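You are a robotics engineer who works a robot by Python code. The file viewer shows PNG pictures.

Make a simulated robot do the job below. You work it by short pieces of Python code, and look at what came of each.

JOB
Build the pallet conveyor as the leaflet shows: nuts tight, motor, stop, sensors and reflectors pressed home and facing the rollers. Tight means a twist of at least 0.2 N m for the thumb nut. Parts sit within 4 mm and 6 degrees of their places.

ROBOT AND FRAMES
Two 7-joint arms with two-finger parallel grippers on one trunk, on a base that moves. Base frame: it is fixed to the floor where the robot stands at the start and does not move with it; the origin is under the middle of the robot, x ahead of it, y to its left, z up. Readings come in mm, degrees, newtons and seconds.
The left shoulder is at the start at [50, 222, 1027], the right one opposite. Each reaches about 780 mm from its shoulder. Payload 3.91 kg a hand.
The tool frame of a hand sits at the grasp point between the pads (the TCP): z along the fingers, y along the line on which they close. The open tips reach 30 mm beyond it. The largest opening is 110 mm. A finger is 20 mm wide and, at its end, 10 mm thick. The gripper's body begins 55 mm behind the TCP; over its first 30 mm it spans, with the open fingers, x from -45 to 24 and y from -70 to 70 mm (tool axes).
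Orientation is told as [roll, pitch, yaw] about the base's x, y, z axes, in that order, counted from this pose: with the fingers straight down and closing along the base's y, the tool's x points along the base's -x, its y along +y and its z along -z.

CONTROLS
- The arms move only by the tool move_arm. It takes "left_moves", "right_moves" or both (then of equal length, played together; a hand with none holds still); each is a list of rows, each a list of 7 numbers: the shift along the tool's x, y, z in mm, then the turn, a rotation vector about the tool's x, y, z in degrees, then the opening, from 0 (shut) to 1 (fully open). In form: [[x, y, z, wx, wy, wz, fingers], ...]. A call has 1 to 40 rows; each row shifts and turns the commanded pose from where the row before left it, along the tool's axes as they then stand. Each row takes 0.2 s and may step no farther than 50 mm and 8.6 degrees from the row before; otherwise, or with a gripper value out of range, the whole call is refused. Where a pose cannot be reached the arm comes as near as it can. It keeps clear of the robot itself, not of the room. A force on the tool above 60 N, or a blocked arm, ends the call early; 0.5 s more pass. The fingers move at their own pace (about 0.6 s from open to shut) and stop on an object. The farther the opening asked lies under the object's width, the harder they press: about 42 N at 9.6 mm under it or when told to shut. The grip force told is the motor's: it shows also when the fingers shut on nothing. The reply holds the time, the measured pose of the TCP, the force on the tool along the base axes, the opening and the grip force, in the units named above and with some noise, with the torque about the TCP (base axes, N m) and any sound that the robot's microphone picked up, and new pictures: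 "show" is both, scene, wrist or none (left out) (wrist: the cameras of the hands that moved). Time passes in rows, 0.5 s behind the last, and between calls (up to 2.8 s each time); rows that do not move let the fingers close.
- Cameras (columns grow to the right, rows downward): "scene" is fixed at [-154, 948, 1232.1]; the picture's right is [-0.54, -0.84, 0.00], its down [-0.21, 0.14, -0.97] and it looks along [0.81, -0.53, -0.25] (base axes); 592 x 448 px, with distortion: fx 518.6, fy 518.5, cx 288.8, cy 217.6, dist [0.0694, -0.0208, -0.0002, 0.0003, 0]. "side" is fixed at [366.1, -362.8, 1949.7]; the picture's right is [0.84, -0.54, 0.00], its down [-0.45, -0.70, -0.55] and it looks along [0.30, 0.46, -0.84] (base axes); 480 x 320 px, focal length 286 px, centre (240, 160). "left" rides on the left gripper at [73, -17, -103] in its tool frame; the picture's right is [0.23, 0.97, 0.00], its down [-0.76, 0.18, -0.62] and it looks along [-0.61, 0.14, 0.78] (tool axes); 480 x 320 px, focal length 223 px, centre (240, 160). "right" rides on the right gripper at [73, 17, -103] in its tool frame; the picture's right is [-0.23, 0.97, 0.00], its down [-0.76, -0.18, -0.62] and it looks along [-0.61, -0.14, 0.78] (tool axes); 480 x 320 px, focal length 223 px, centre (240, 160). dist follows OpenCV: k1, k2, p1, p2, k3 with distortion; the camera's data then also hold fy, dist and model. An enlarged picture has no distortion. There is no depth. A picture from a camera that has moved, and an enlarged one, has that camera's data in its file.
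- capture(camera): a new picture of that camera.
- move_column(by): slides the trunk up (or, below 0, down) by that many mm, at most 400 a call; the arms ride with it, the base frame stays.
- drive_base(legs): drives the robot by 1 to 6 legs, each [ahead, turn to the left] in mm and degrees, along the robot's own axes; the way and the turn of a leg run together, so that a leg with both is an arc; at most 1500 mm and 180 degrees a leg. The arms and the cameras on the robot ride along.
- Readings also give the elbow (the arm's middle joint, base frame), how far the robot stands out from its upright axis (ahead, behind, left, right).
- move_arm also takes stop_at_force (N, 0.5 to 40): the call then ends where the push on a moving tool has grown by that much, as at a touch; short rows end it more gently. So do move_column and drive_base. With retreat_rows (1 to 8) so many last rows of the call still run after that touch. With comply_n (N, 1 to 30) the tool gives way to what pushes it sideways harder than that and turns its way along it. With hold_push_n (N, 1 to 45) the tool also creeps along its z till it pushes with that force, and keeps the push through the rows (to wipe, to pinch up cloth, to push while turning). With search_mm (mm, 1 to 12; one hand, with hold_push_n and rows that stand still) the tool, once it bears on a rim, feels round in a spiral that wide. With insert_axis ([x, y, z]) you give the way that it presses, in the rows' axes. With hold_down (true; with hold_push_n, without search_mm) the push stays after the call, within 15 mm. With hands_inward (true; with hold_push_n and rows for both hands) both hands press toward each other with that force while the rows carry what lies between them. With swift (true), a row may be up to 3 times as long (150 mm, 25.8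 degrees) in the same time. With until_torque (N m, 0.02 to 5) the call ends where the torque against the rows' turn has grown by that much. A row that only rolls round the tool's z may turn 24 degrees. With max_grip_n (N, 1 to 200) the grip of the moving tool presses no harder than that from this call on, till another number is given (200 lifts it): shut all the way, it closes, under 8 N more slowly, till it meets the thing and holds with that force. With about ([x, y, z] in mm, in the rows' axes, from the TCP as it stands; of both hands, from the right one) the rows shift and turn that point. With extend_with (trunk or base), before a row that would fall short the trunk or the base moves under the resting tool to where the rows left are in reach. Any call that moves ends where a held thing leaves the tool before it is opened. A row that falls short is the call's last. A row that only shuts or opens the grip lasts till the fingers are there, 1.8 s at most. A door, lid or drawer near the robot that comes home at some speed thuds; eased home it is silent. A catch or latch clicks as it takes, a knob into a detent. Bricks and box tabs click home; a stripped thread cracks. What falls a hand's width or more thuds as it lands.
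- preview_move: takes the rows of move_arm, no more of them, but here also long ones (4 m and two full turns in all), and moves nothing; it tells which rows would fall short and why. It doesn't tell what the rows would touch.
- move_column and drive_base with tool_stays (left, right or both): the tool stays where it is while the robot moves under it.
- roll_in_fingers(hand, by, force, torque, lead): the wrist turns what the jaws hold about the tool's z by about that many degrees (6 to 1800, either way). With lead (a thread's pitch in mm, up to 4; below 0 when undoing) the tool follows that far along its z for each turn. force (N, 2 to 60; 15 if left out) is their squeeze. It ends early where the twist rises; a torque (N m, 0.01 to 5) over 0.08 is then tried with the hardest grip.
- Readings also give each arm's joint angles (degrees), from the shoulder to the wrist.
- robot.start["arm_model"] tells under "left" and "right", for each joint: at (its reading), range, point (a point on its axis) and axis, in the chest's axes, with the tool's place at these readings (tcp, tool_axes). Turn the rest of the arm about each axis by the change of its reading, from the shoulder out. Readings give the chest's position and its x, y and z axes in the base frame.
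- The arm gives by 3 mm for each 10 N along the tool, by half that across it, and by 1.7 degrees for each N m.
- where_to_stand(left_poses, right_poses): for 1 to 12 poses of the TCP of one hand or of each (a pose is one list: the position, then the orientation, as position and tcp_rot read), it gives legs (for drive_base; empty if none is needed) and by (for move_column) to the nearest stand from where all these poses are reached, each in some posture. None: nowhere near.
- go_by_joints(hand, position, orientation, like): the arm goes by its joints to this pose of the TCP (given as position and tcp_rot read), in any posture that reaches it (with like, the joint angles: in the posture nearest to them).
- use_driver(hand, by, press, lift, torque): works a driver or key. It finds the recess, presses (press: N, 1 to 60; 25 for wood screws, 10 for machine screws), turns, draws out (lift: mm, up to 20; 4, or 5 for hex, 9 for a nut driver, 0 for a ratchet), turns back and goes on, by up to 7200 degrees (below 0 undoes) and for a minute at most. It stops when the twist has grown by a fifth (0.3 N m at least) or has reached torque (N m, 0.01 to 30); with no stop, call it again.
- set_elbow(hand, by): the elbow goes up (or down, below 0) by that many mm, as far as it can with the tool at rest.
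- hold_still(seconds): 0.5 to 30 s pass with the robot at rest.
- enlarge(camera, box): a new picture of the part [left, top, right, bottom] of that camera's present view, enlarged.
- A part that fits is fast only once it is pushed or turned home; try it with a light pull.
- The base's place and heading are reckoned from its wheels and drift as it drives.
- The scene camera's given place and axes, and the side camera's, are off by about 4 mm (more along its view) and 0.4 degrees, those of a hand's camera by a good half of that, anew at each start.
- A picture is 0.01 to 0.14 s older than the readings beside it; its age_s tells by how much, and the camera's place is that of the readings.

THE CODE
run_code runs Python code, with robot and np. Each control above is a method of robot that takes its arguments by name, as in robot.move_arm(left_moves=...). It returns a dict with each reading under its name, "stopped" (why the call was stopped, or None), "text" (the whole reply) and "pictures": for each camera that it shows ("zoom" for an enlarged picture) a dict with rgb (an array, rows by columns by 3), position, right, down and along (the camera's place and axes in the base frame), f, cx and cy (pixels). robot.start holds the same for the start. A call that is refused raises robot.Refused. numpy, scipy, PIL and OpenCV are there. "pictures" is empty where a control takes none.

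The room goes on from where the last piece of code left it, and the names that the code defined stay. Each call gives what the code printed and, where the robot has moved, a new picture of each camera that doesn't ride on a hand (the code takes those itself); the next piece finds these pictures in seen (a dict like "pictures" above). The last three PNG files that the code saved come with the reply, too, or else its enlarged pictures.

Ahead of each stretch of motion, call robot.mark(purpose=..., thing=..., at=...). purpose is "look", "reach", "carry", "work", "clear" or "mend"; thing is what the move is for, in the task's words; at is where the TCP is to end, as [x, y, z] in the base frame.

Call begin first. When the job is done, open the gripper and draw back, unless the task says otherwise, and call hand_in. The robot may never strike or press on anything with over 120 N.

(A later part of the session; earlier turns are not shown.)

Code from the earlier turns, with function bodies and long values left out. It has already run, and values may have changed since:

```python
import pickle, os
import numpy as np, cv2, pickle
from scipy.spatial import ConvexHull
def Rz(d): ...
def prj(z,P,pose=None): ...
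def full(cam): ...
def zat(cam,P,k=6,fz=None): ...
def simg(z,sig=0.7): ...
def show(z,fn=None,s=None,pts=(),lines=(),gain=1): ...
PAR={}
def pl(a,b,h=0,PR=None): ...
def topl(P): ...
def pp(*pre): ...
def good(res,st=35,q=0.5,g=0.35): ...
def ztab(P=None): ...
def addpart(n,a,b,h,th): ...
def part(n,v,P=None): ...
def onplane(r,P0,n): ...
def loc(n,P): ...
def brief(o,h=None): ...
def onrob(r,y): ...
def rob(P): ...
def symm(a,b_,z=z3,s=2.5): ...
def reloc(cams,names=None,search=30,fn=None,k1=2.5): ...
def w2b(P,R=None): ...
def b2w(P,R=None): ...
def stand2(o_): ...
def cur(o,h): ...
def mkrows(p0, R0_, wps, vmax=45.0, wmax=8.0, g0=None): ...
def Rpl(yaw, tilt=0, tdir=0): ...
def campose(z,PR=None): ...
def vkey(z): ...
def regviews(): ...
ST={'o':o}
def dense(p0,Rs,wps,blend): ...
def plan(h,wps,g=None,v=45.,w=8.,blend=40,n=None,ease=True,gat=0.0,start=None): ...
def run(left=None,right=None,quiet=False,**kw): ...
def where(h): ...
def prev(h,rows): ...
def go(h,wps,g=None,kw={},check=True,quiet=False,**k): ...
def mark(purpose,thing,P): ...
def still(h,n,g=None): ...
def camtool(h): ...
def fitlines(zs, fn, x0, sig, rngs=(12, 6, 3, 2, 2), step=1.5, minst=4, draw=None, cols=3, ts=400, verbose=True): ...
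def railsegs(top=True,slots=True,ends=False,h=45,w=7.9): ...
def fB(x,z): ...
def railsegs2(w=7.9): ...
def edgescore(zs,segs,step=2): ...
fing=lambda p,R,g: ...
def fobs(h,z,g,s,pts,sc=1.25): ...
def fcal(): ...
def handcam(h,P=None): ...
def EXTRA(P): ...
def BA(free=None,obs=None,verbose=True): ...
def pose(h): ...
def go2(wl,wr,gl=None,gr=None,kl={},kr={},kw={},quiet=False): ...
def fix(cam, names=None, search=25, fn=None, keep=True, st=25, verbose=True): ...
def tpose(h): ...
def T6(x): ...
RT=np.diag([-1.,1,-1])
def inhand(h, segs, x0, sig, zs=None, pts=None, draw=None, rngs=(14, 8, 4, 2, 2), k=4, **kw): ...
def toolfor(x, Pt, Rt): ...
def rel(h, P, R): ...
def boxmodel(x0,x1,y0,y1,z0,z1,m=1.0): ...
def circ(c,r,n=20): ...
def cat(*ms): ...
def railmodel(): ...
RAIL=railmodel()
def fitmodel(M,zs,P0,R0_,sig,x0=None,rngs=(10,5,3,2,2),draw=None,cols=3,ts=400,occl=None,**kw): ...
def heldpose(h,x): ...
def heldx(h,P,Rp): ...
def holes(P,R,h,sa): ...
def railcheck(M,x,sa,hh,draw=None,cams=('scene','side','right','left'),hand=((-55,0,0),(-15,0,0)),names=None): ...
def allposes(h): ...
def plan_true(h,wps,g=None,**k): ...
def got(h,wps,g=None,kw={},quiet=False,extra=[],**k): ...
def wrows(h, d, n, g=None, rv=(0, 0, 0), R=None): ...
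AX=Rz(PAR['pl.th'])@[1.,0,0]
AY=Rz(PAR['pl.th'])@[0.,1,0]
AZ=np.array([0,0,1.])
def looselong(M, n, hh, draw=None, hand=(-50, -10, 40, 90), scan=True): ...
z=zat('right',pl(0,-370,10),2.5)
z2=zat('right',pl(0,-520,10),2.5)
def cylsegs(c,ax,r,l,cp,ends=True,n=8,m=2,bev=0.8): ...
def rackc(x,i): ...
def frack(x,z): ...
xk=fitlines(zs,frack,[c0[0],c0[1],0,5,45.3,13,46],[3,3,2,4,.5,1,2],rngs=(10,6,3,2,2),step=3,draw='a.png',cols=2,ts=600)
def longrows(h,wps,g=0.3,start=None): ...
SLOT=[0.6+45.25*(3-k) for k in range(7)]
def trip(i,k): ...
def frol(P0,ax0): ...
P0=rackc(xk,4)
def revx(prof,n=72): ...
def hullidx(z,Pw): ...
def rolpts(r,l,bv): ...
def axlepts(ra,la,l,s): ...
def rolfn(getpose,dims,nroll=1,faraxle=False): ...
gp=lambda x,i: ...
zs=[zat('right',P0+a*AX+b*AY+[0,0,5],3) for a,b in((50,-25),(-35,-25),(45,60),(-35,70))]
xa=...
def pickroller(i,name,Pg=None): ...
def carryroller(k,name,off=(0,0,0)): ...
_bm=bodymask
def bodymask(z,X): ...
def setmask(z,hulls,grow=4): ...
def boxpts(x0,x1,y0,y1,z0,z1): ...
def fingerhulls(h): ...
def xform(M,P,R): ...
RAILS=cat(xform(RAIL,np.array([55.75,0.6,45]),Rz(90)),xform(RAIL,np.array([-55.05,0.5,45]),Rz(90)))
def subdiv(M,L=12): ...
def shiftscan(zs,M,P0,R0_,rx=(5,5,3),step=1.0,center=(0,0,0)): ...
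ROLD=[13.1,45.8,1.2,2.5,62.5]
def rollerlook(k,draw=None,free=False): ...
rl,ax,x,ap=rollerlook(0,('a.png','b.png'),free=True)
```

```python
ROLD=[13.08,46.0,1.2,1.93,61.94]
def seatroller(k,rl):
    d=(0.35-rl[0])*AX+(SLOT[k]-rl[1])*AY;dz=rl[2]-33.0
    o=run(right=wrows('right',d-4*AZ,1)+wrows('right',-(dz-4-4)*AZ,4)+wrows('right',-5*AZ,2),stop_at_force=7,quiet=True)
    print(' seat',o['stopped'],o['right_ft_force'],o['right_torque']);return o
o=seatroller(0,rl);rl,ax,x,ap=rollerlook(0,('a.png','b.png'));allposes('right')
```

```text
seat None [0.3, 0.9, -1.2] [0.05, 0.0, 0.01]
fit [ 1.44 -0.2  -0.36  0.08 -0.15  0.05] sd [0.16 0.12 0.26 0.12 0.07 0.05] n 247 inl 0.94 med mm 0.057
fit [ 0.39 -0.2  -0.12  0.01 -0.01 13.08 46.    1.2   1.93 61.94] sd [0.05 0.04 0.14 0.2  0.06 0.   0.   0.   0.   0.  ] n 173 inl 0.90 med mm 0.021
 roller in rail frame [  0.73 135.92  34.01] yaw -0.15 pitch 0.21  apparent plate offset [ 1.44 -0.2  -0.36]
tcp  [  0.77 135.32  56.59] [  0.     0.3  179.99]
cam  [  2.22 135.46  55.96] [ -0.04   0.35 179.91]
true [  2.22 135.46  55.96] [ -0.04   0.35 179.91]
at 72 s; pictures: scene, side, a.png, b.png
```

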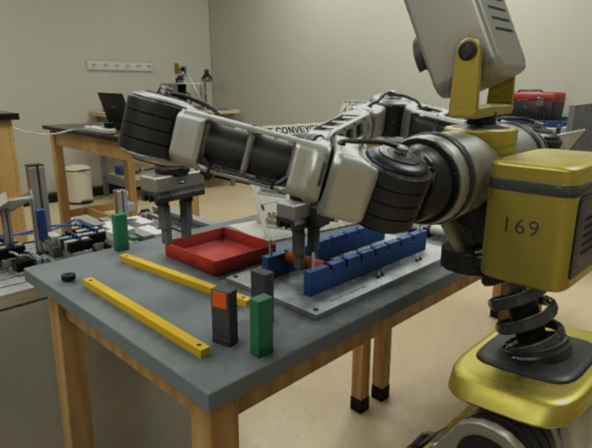

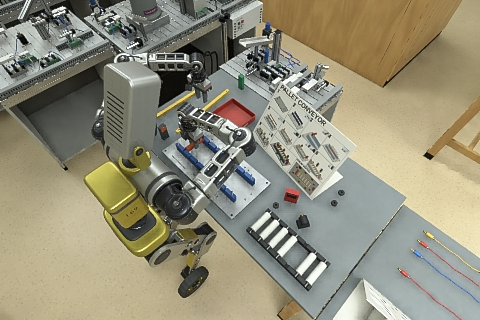

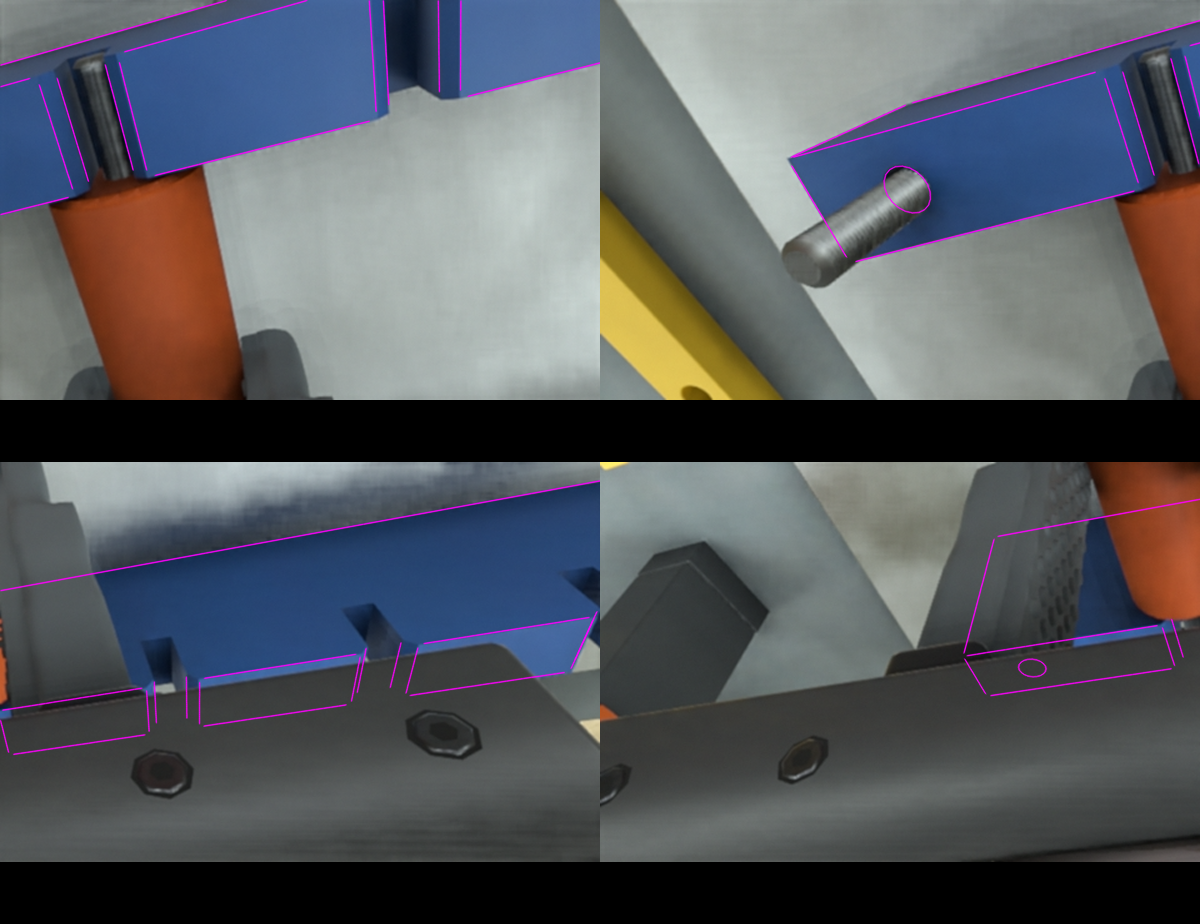

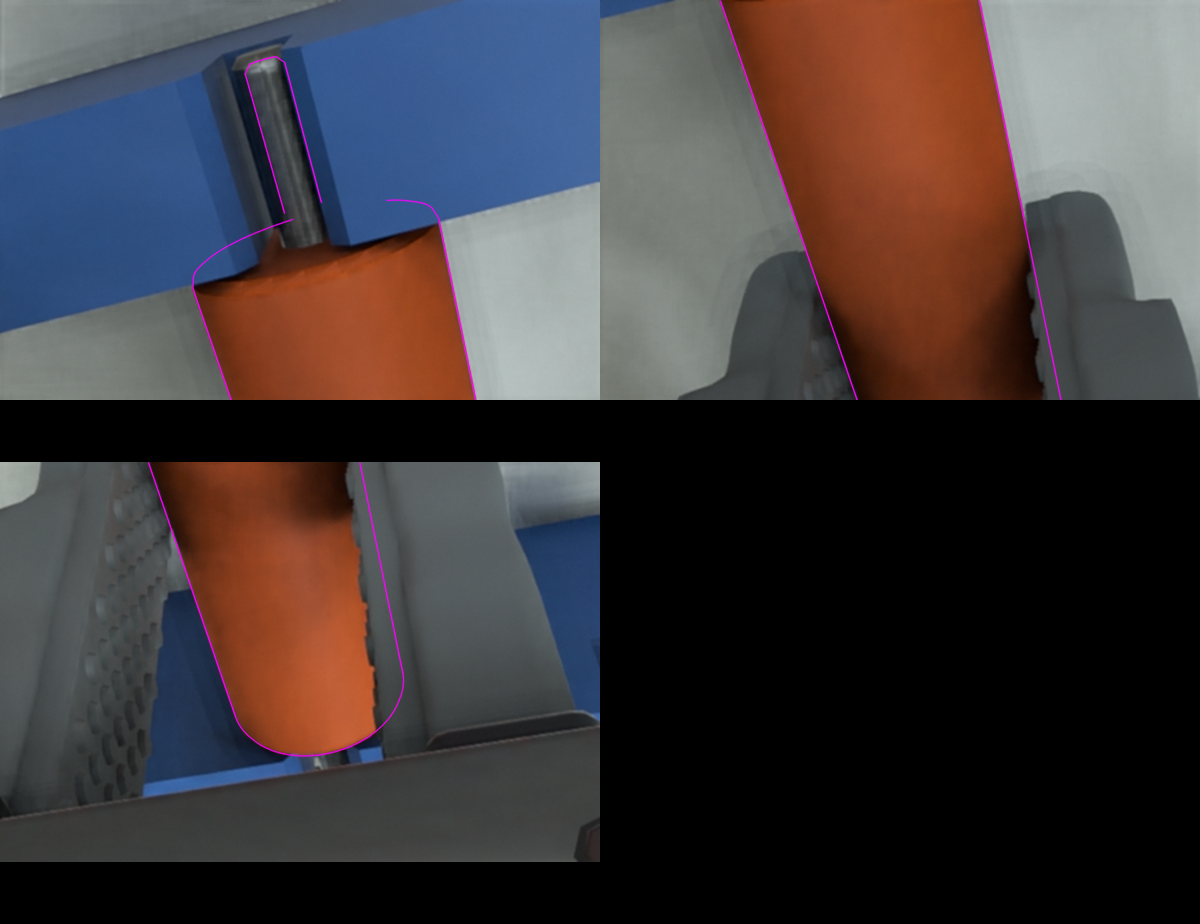

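```python
INRACK=[0,1,2,3,5,6]
def torack(i,prevname):
    p,R=pose('right');A=rackc(xa,i)+[0,0,22];top=pl(0,0,122)[2]
    mark('clear',prevname,p+[0,0,65]);run(right=still('right',1,0.32),quiet=True)
    mark('reach','white roller',A)
    return go('right',[(np.r_[p[:2],top],None),(np.r_[A[:2],top],Rpl(180)),(A+[0,0,42],None)],v=[35,48,30],blend=[28,40],quiet=True)
def racklook(i,draw=None):
    idx=[j for j in INRACK if abs(j-i)<=2];P0=rackc(xa,i)
    zs=[setmask(zat('right',P0+a*AX+b*AY+[0,0,5],3),fingerhulls('right')) for a,b in((45,-15),(-30,-15),(20,-70),(20,70))]
    gp=lambda x,j:(rackc(np.r_[x[:4],45.25],idx[j]),Rz(PAR['pl.th']+x[2]))
    x=fitlines(zs,rolfn(gp,lambda x:[13.1,46,1.2,1.93,62],len(idx)),xa[:4],[3,3,.5,2],rngs=(20,10,5,3,2),step=1,draw=draw,cols=2,ts=600)
    return rackc(np.r_[x[:4],45.25],i)+[0,0,22],x
def roller(i,k,prevname='white roller',draw=False):
    o=torack(i,prevname);assert o['stopped'] is None,o['text']
    Pg,x=racklook(i,'c.png' if draw else None);assert np.abs(x[:4]-xa[:4]).max()<4.5,x
    pickroller(i,'white roller',Pg);INRACK.remove(i)
    o=carryroller(k,'white roller',(0.7,0,0));assert o['stopped'] is None
    rl,ax,x,ap=rollerlook(k,('a.png','b.png') if draw else None);assert np.abs(rl-[.35,SLOT[k],62]).max()<5 and abs(ax[2])<.03 and abs(ax[1])<.015
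    o=seatroller(k,rl);rl,ax,x,ap=rollerlook(k,('a.png','b.png'));assert rl[2]<35.2 and abs(ax[2])<.025
roller(0,1,'orange roller',True)
```

```text
fit [ -46.05 -459.23    0.01    7.17] sd [0.11 0.02 0.03 0.06] n 842 inl 0.93 med mm 0.041
grip 24.3 [-0.2, -0.8, 0.0] None
t=80.2 stop=None
 right p=[617.0, 366.1, 945.8] r=[0.0, -0.1, -168.9] F=[0.0, 0.5, -1.1] T=[0.0, -0.04, -0.03] gap=24.3 gf=41.9
    q=[101.5, 9.5, -93.0, 109.1, -79.6, 85.2, 99.4] elbow=[700.0, 90.8, 1156.2]
 base=[318.4, 267.1, 11.6] chest=[315.9, 269.1, 1098.2]
 >> right joints allow a turn about the tool's z of: [120.0, -270.0]
 >> stops so far: 1
   plate coords right [-0.65 91.02 85.58] rpy [ -0.03  -0.14 179.9 ]
fit [ 0.43  0.05  1.19 -0.04 -0.06  0.08] sd [0.06 0.06 0.1  0.06 0.05 0.02] n 556 inl 0.88 med mm 0.060
fit [-0.37 -0.19 -0.45  0.6  -0.02 13.08 46.    1.2   1.93 61.94] sd [0.05 0.04 0.16 0.23 0.06 0.   0.   0.   0.   0.  ] n 180 inl 0.94 med mm 0.030
 roller in rail frame [-0.57 91.12 62.01] yaw -0.21 pitch 0.40  apparent plate offset [0.43 0.05 1.19]
 seat None [-0.1, -0.9, 1.2] [0.02, -0.17, -0.04]
fit [ 0.9   0.42  0.54  0.16 -0.06  0.03] sd [0.09 0.08 0.16 0.09 0.06 0.03] n 325 inl 0.86 med mm 0.060
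fit [-0.33 -0.25 -0.57  0.38  0.02 13.08 46.    1.2   1.93 61.94] sd [0.07 0.07 0.27 0.36 0.08 0.   0.   0.   0.   0.  ] n 127 inl 0.83 med mm 0.024
 roller in rail frame [ 1.17 91.77 32.64] yaw -0.17 pitch 0.40  apparent plate offset [0.9  0.42 0.54]
at 82 s; pictures: scene, side, c.png, a.png, b.png
```

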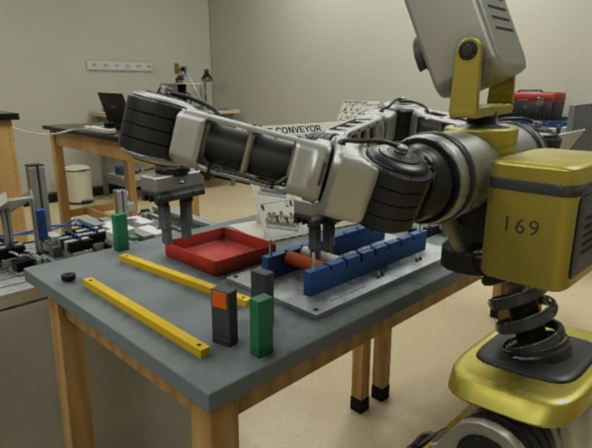

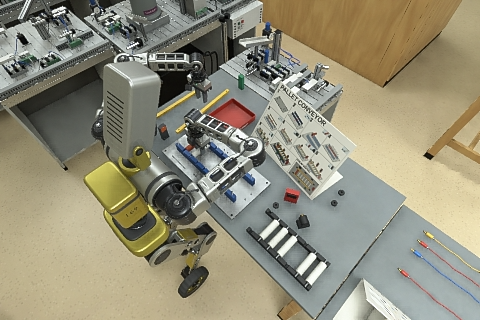

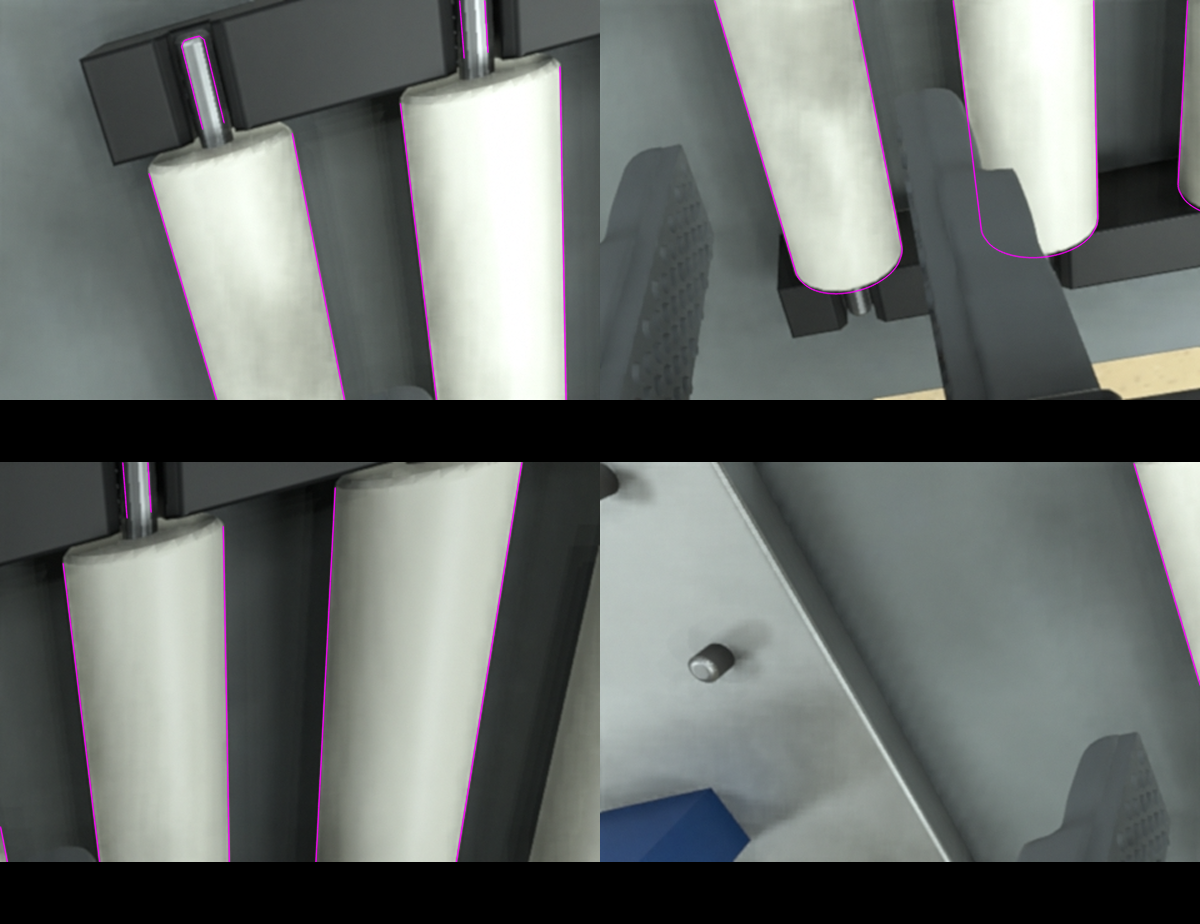

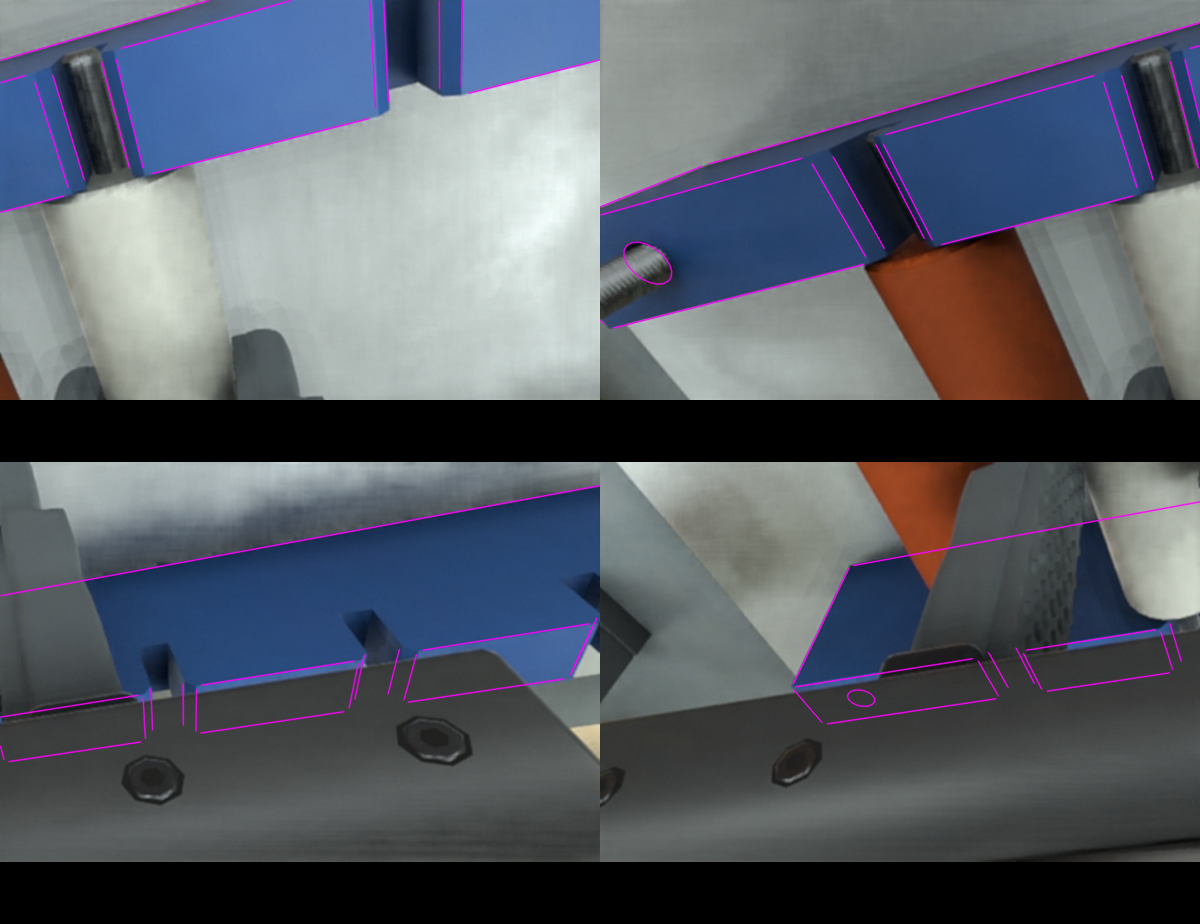

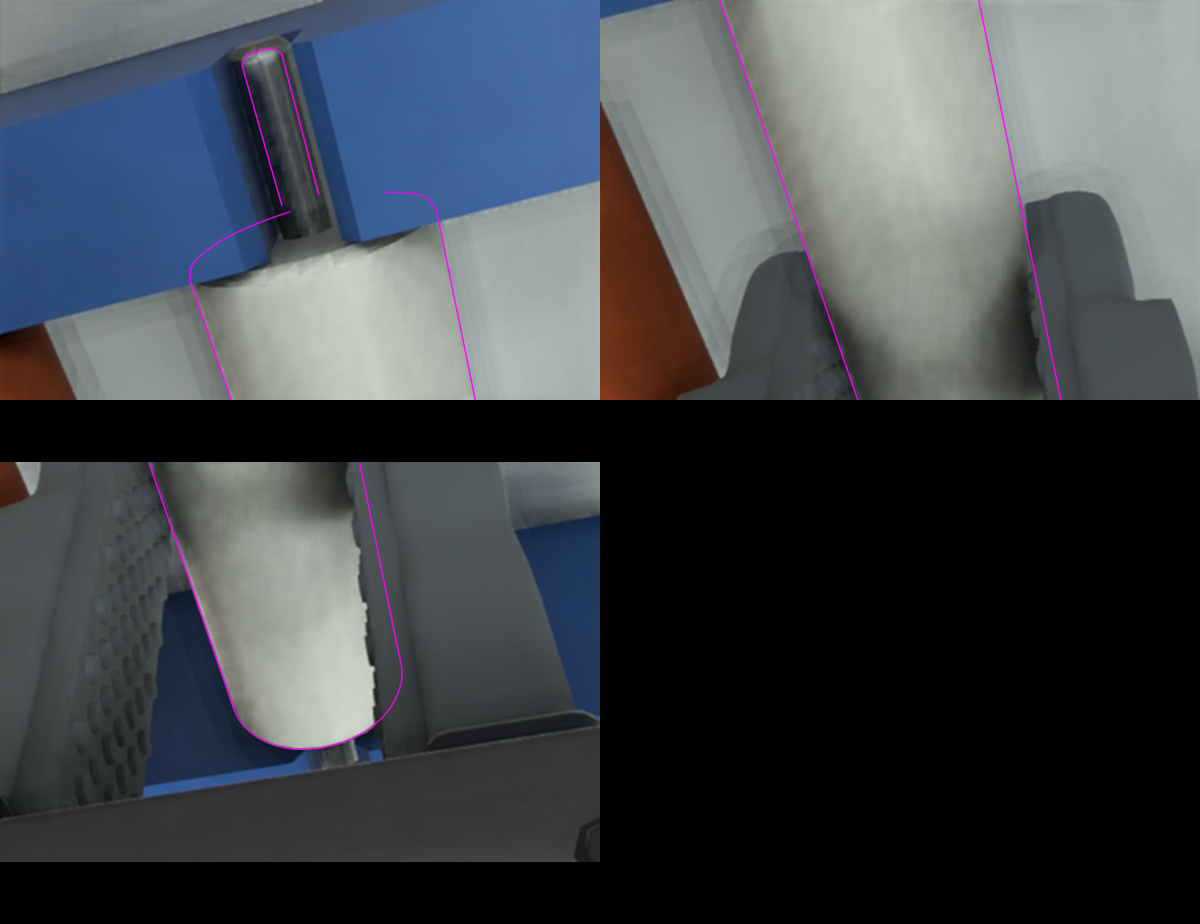

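```python
def seatroller(k,rl):
    d=(0.0-rl[0])*AX+(SLOT[k]-rl[1])*AY;dz=rl[2]-33.0
    o=run(right=wrows('right',d-4*AZ,1)+wrows('right',-(dz-4-4)*AZ,4)+wrows('right',-4.7*AZ,2),stop_at_force=7,quiet=True)
    print(' seat',o['stopped'],o['right_ft_force'],o['right_torque']);return o
roller(1,2);roller(2,3)
show(full('right'),'a.png');os.remove('b.png')
```

```text
fit [ -44.06 -459.96    0.05    7.77] sd [0.1  0.02 0.03 0.06] n 851 inl 0.94 med mm 0.037
grip 24.7 [0.1, 1.9, 0.3] None
t=90.6 stop=None
 right p=[627.3, 321.8, 945.4] r=[0.1, 0.2, -168.8] F=[0.3, 0.4, -1.5] T=[-0.03, -0.02, 0.01] gap=24.7 gf=41.8
    q=[97.6, 18.2, -89.5, 116.2, -82.3, 89.5, 98.4] elbow=[703.2, 45.8, 1135.4]
 base=[318.4, 267.1, 11.6] chest=[314.8, 267.0, 1095.5]
 >> right joints allow a turn about the tool's z of: [70.0, -270.0]
 >> stops so far: 1
   plate coords right [-0.02 47.09 84.37] rpy [  0.03   0.01 179.92]
fit [ 0.19  0.39  0.68  0.06 -0.07 -0.02] sd [0.05 0.06 0.08 0.04 0.05 0.02] n 589 inl 0.86 med mm 0.081
fit [-1.06 -0.19 -1.29  1.07 -0.09 13.08 46.    1.2   1.93 61.94] sd [0.05 0.04 0.14 0.2  0.06 0.   0.   0.   0.   0.  ] n 197 inl 0.90 med mm 0.026
 roller in rail frame [ 0.9  46.94 60.35] yaw -0.14 pitch 1.02  apparent plate offset [0.19 0.39 0.68]
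 seat None [-1.4, 0.6, 0.1] [-0.04, 0.11, -0.07]
fit [ 1.22  0.23  0.58  0.01 -0.07  0.13] sd [0.06 0.08 0.09 0.05 0.05 0.03] n 387 inl 0.88 med mm 0.080
fit [-0.98 -0.28 -1.58  0.6   0.03 13.08 46.    1.2   1.93 61.94] sd [0.06 0.06 0.21 0.28 0.07 0.   0.   0.   0.   0.  ] n 161 inl 0.88 med mm 0.028
 roller in rail frame [-0.37 45.33 32.92] yaw -0.08 pitch 0.44  apparent plate offset [1.22 0.23 0.58]
fit [ -46.03 -459.58    0.04    8.72] sd [0.09 0.02 0.04 0.09] n 668 inl 0.93 med mm 0.030
grip 24.3 [0.0, 0.3, 0.6] None
t=101.1 stop=None
 right p=[632.3, 276.3, 948.3] r=[0.0, 0.1, -169.0] F=[0.4, -0.4, -0.8] T=[-0.02, 0.0, -0.01] gap=24.3 gf=41.9
    q=[92.5, 27.6, -85.2, 123.4, -85.0, 93.6, 96.6] elbow=[699.0, -1.3, 1116.7]
 base=[318.4, 267.1, 11.6] chest=[315.7, 267.3, 1104.9]
 >> right joints allow a turn about the tool's z of: [80.0, -260.0]
 >> stops so far: 1
   plate coords right [-2.94  2.25 86.55] rpy [ -0.08   0.13 179.85]
fit [ 0.4   1.62 -0.57 -0.1  -0.08  0.05] sd [0.04 0.06 0.07 0.04 0.05 0.02] n 599 inl 0.87 med mm 0.073
fit [-0.19 -0.19  0.04  0.77  0.24 13.08 46.    1.2   1.93 61.94] sd [0.05 0.04 0.14 0.19 0.06 0.   0.   0.   0.   0.  ] n 193 inl 0.91 med mm 0.019
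 roller in rail frame [-3.    0.74 65.17] yaw 0.03 pitch 0.81  apparent plate offset [ 0.4   1.62 -0.57]
 seat None [-1.1, 2.5, 1.6] [0.02, 0.12, -0.03]
fit [ 0.44  1.43  1.33  0.17 -0.09  0.03] sd [0.05 0.1  0.1  0.08 0.06 0.04] n 312 inl 0.88 med mm 0.052
fit [-0.1  -0.28 -0.21  0.35  0.3  13.08 46.    1.2   1.93 61.94] sd [0.06 0.06 0.23 0.3  0.07 0.   0.   0.   0.   0.  ] n 150 inl 0.82 med mm 0.026
 roller in rail frame [ 0.79 -0.15 32.39] yaw 0.32 pitch 0.24  apparent plate offset [0.44 1.43 1.33]
at 103 s; pictures: scene, side, a.png
```

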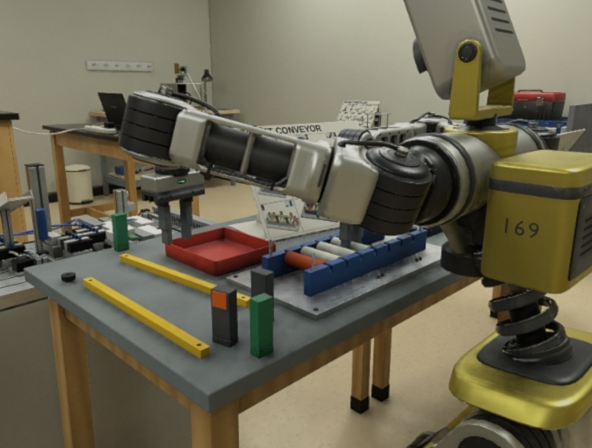

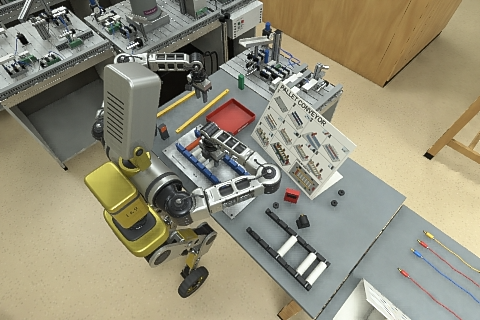

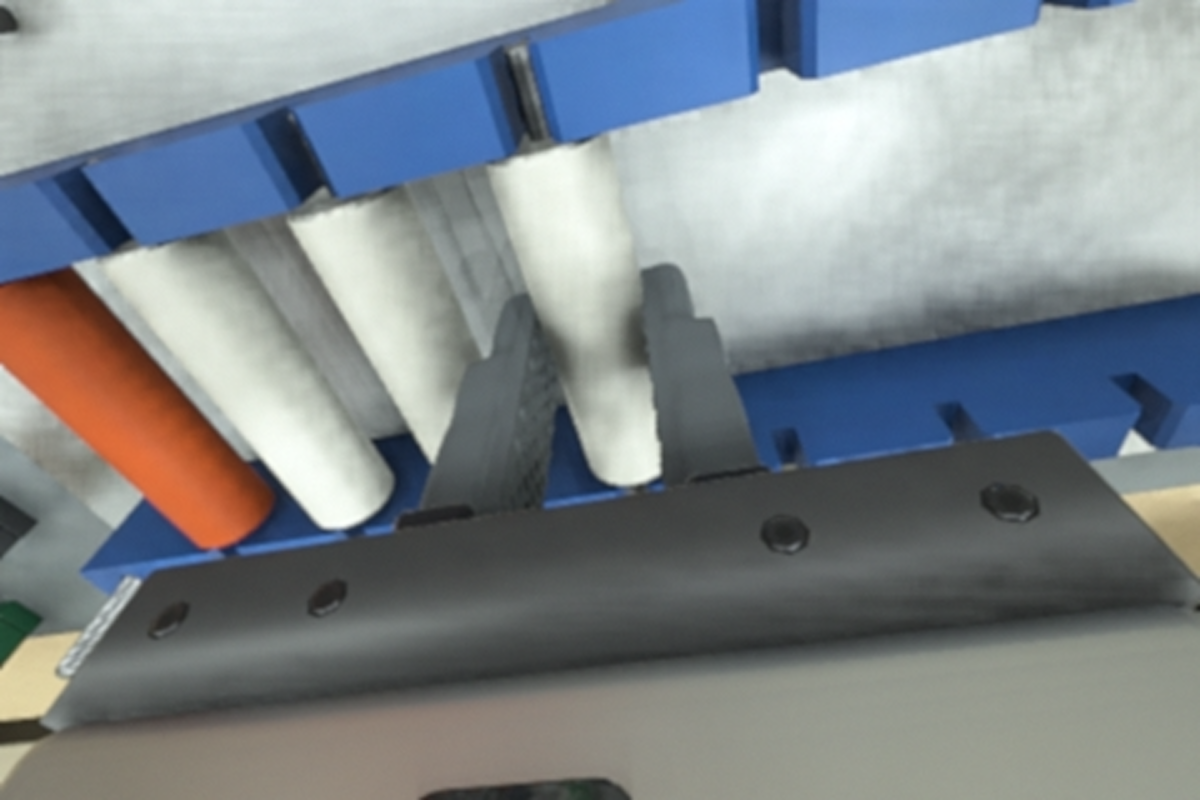

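```python
roller(3,4);print(ST['o']['right_elbow']);roller(5,5);print(ST['o']['right_elbow'])
show(full('right'),'a.png');os.remove('b.png')
```

```text
fit [ -45.36 -460.13    0.04    7.51] sd [0.08 0.02 0.04 0.06] n 538 inl 0.91 med mm 0.034
grip 24.2 [0.6, -1.5, 0.6] None
t=111.3 stop=None
 right p=[645.8, 234.2, 945.0] r=[0.0, -0.1, -169.1] F=[-0.4, 0.5, -0.1] T=[0.01, 0.01, 0.02] gap=24.2 gf=41.4
    q=[89.4, 36.7, -81.3, 127.2, -85.4, 96.9, 91.3] elbow=[688.2, -48.3, 1094.6]
 base=[318.4, 267.1, 11.6] chest=[316.5, 267.6, 1098.3]
 >> right joints allow a turn about the tool's z of: [80.0, -260.0]
 >> stops so far: 1
   plate coords right [  1.74 -41.71  83.4 ] rpy [ -0.01  -0.08 179.79]
fit [ 0.45  1.76  0.37 -0.11 -0.1   0.18] sd [0.04 0.05 0.08 0.04 0.05 0.02] n 614 inl 0.87 med mm 0.090
fit [-1.05 -0.19 -0.59  0.71  0.06 13.08 46.    1.2   1.93 61.94] sd [0.06 0.05 0.18 0.25 0.06 0.   0.   0.   0.   0.  ] n 179 inl 0.88 med mm 0.029
 roller in rail frame [  2.28 -43.4   60.36] yaw -0.33 pitch 0.53  apparent plate offset [0.45 1.76 0.37]
 seat None [0.4, -1.1, 0.2] [0.01, 0.0, 0.01]
fit [ 0.5   0.96  0.33 -0.04 -0.09  0.09] sd [0.03 0.08 0.08 0.05 0.05 0.03] n 398 inl 0.80 med mm 0.066
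fit [-1.04 -0.23 -0.71  0.44  0.12 13.08 46.    1.2   1.93 61.94] sd [0.05 0.05 0.18 0.24 0.06 0.   0.   0.   0.   0.  ] n 191 inl 0.84 med mm 0.033
 roller in rail frame [ -1.21 -45.31  34.01] yaw -0.13 pitch 0.58  apparent plate offset [0.5  0.96 0.33]
[685.8, -53.2, 1083.6]
fit [ -44.72 -458.33    0.07    7.27] sd [0.09 0.02 0.04 0.09] n 651 inl 0.94 med mm 0.031
grip 24.7 [-0.6, -0.4, 0.5] None
t=121.8 stop=None
 right p=[652.5, 186.9, 945.7] r=[0.2, 0.1, -169.0] F=[-0.2, 0.4, -1.3] T=[0.0, 0.03, -0.04] gap=24.7 gf=42.2
    q=[82.9, 47.0, -75.5, 131.9, -87.6, 100.4, 85.1] elbow=[660.7, -96.3, 1084.9]
 base=[318.4, 267.1, 11.6] chest=[316.0, 267.0, 1105.4]
 >> right joints allow a turn about the tool's z of: [80.0, -250.0]
 >> stops so far: 1
   plate coords right [ -0.49 -91.61  84.88] rpy [  0.23   0.11 179.75]
fit [ 0.65  1.    0.82 -0.07 -0.06  0.14] sd [0.04 0.07 0.09 0.05 0.05 0.03] n 583 inl 0.81 med mm 0.076
fit [-0.49 -0.2   0.23  0.6   0.02 13.08 46.    1.2   1.93 61.94] sd [0.05 0.04 0.14 0.2  0.06 0.   0.   0.   0.   0.  ] n 194 inl 0.90 med mm 0.023
 roller in rail frame [ -0.77 -92.57  62.19] yaw -0.36 pitch 0.66  apparent plate offset [0.65 1.   0.82]
 seat stopped in row 5 (right hand): the force on the tool changed by as much as was asked; the commanded pose now lies on the row's line, as far along as the tool got [0.0, -1.3, -1.3] [-0.01, 0.01, 0.06]
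fit [ 1.17  1.19  0.84 -0.17 -0.2   0.13] sd [0.05 0.07 0.1  0.06 0.05 0.03] n 422 inl 0.82 med mm 0.125
fit [-0.44 -0.21  0.24  0.65 -0.   13.08 46.    1.2   1.93 61.94] sd [0.05 0.04 0.14 0.19 0.06 0.   0.   0.   0.   0.  ] n 196 inl 0.84 med mm 0.025
 roller in rail frame [ -0.74 -88.98  44.42] yaw -0.24 pitch 0.36  apparent plate offset [1.17 1.19 0.84]
Traceback (most recent call last):
  File "code60", line 2, in <module>
    roller(3,4);print(ST['o']['right_elbow']);roller(5,5);print(ST['o']['right_elbow'])
                                              ~~~~~~^^^^^
  File "code58", line 20, in roller
    o=seatroller(k,rl);rl,ax,x,ap=rollerlook(k,('a.png','b.png'));assert rl[2]<35.2 and abs(ax[2])<.025
                                                                         ^^^^^^^^^^^^^^^^^^^^^^^^^^^^^^
AssertionError
at 123 s; pictures: scene, side, a.png, b.png
```

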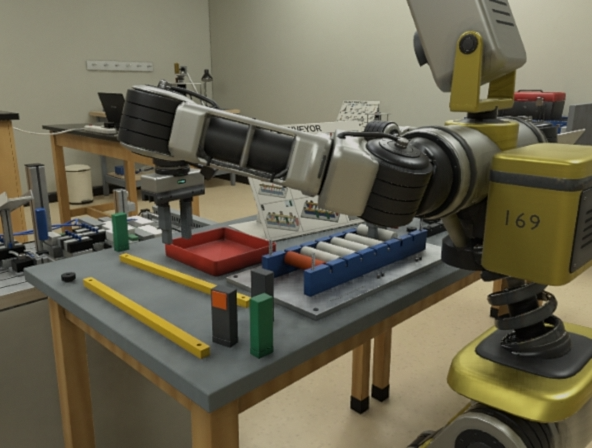

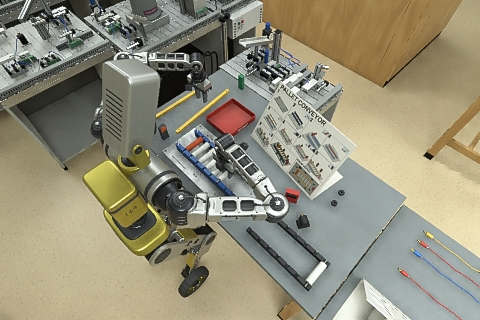

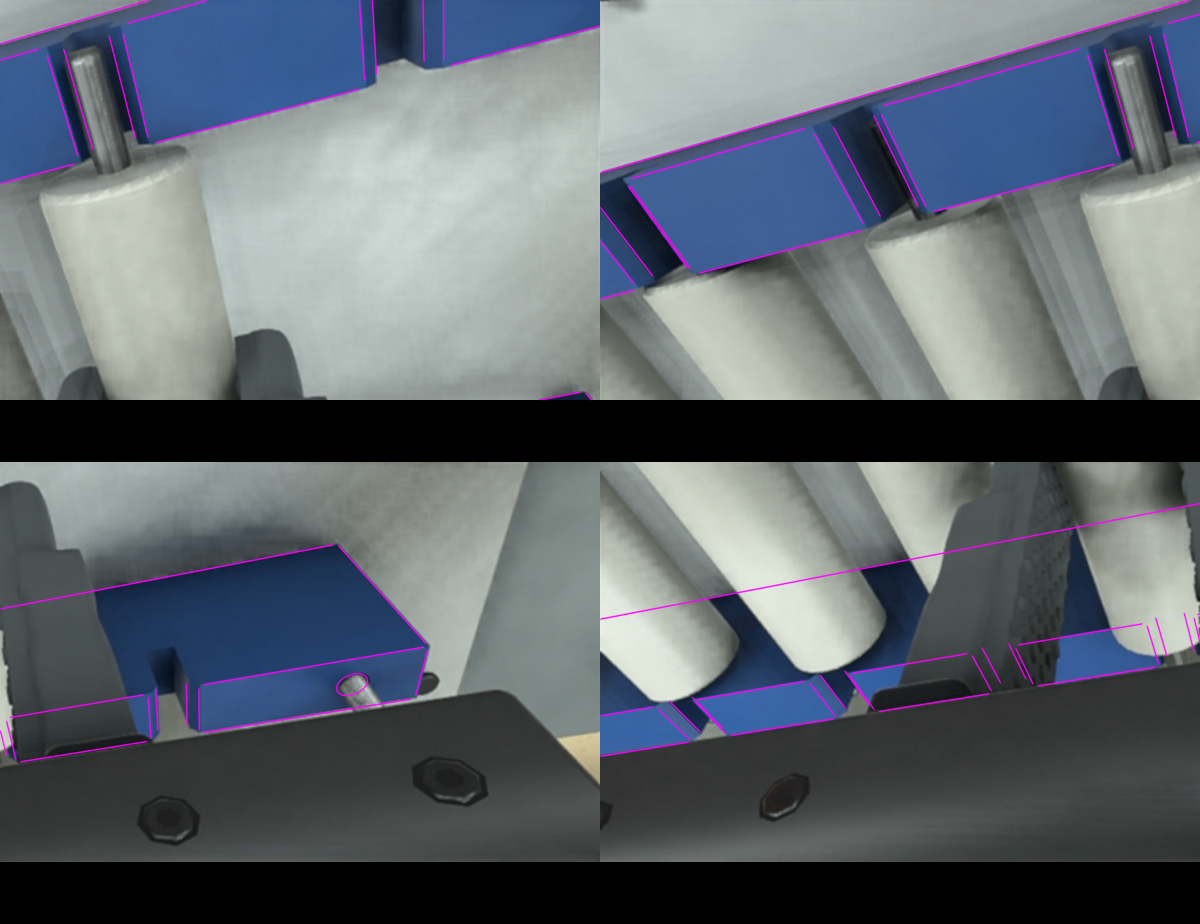

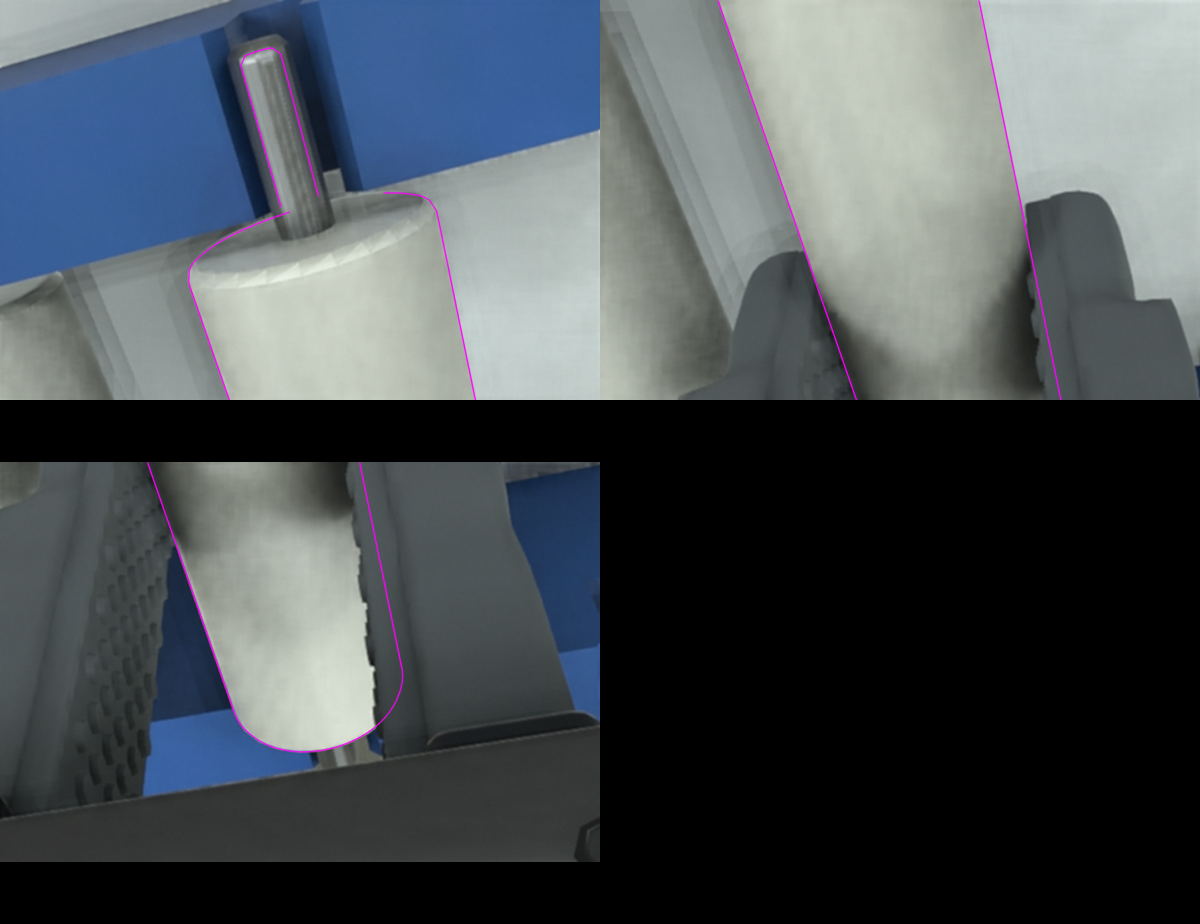

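```python
mark('carry','white roller',pl(0.3,SLOT[5],55))
o=run(right=wrows('right',0.8*AX-1.0*AY-1*AZ,1)+wrows('right',-11*AZ,4),stop_at_force=12,quiet=True);print(o['stopped'],o['right_ft_force'])
rl,ax,x,ap=rollerlook(5);assert rl[2]<35.2 and abs(ax[2])<.025
def seatroller(k,rl):
    d=(0.2-rl[0])*AX*.85+(SLOT[k]-rl[1])*AY*.75;dz=rl[2]-33.0
    o=run(right=wrows('right',d-4*AZ,1)+wrows('right',-(dz-4-4)*AZ,4)+wrows('right',-4.7*AZ,2),stop_at_force=12,quiet=True)
    print(' seat',o['stopped'],o['right_ft_force'],o['right_torque']);return o
roller(6,6);print(ST['o']['right_elbow'])
show(full('right'),'a.png');os.remove('b.png')
```

```text
None [-0.3, 0.5, -0.2]
fit [ 0.8   1.81  2.13  0.06 -0.1   0.22] sd [0.05 0.08 0.16 0.1  0.06 0.03] n 298 inl 0.83 med mm 0.101
fit [ 0.3  -0.28 -0.03  1.19 -0.14 13.08 46.    1.2   1.93 61.94] sd [0.07 0.05 0.17 0.22 0.06 0.   0.   0.   0.   0.  ] n 166 inl 0.89 med mm 0.025
 roller in rail frame [ -0.03 -89.49  32.79] yaw -0.36 pitch 1.28  apparent plate offset [0.8  1.81 2.13]
fit [ -45.56 -459.37    0.05    7.81] sd [0.15 0.04 0.06 0.23] n 343 inl 0.90 med mm 0.041
grip 24.7 [0.8, -1.9, 0.4] None
t=133.9 stop=None
 right p=[663.3, 143.1, 947.2] r=[-0.2, 0.2, -168.8] F=[-0.1, -0.1, -0.8] T=[0.01, 0.03, -0.01] gap=24.7 gf=42.4
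    q=[80.1, 56.5, -70.0, 133.0, -86.1, 102.1, 76.4] elbow=[631.9, -137.1, 1077.4]
 base=[318.4, 267.1, 11.6] chest=[316.7, 267.4, 1099.8]
 >> right joints allow a turn about the tool's z of: [90.0, -240.0]
 >> stops so far: 1
   plate coords right [   1.54 -135.55   87.9 ] rpy [ -0.2    0.12 179.96]
fit [-0.03  1.84  1.1  -0.11 -0.05  0.05] sd [0.06 0.1  0.1  0.08 0.05 0.03] n 459 inl 0.86 med mm 0.081
fit [-0.36 -0.19  0.5   0.8  -0.06 13.08 46.    1.2   1.93 61.94] sd [0.05 0.04 0.14 0.19 0.06 0.   0.   0.   0.   0.  ] n 195 inl 0.88 med mm 0.023
 roller in rail frame [   1.91 -137.25   65.03] yaw -0.15 pitch 0.87  apparent plate offset [-0.03  1.84  1.1 ]
 seat None [0.4, -0.2, -0.5] [0.0, 0.03, 0.01]
fit [ 0.91  0.65  1.58  0.07 -0.06  0.16] sd [0.07 0.12 0.24 0.13 0.07 0.04] n 260 inl 0.77 med mm 0.054
fit [ 0.4  -0.28  0.23  1.41 -0.24 13.08 46.    1.2   1.93 61.94] sd [0.07 0.05 0.17 0.22 0.06 0.   0.   0.   0.   0.  ] n 157 inl 0.92 med mm 0.023
 roller in rail frame [  -0.83 -134.86   32.41] yaw -0.29 pitch 1.55  apparent plate offset [0.91 0.65 1.58]
Traceback (most recent call last):
  File "code61", line 9, in <module>
    roller(6,6);print(ST['o']['right_elbow'])
    ~~~~~~^^^^^
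  File "code58", line 20, in roller
    o=seatroller(k,rl);rl,ax,x,ap=rollerlook(k,('a.png','b.png'));assert rl[2]<35.2 and abs(ax[2])<.025
                                                                         ^^^^^^^^^^^^^^^^^^^^^^^^^^^^^^
AssertionError
at 136 s; pictures: scene, side, a.png, b.png
```

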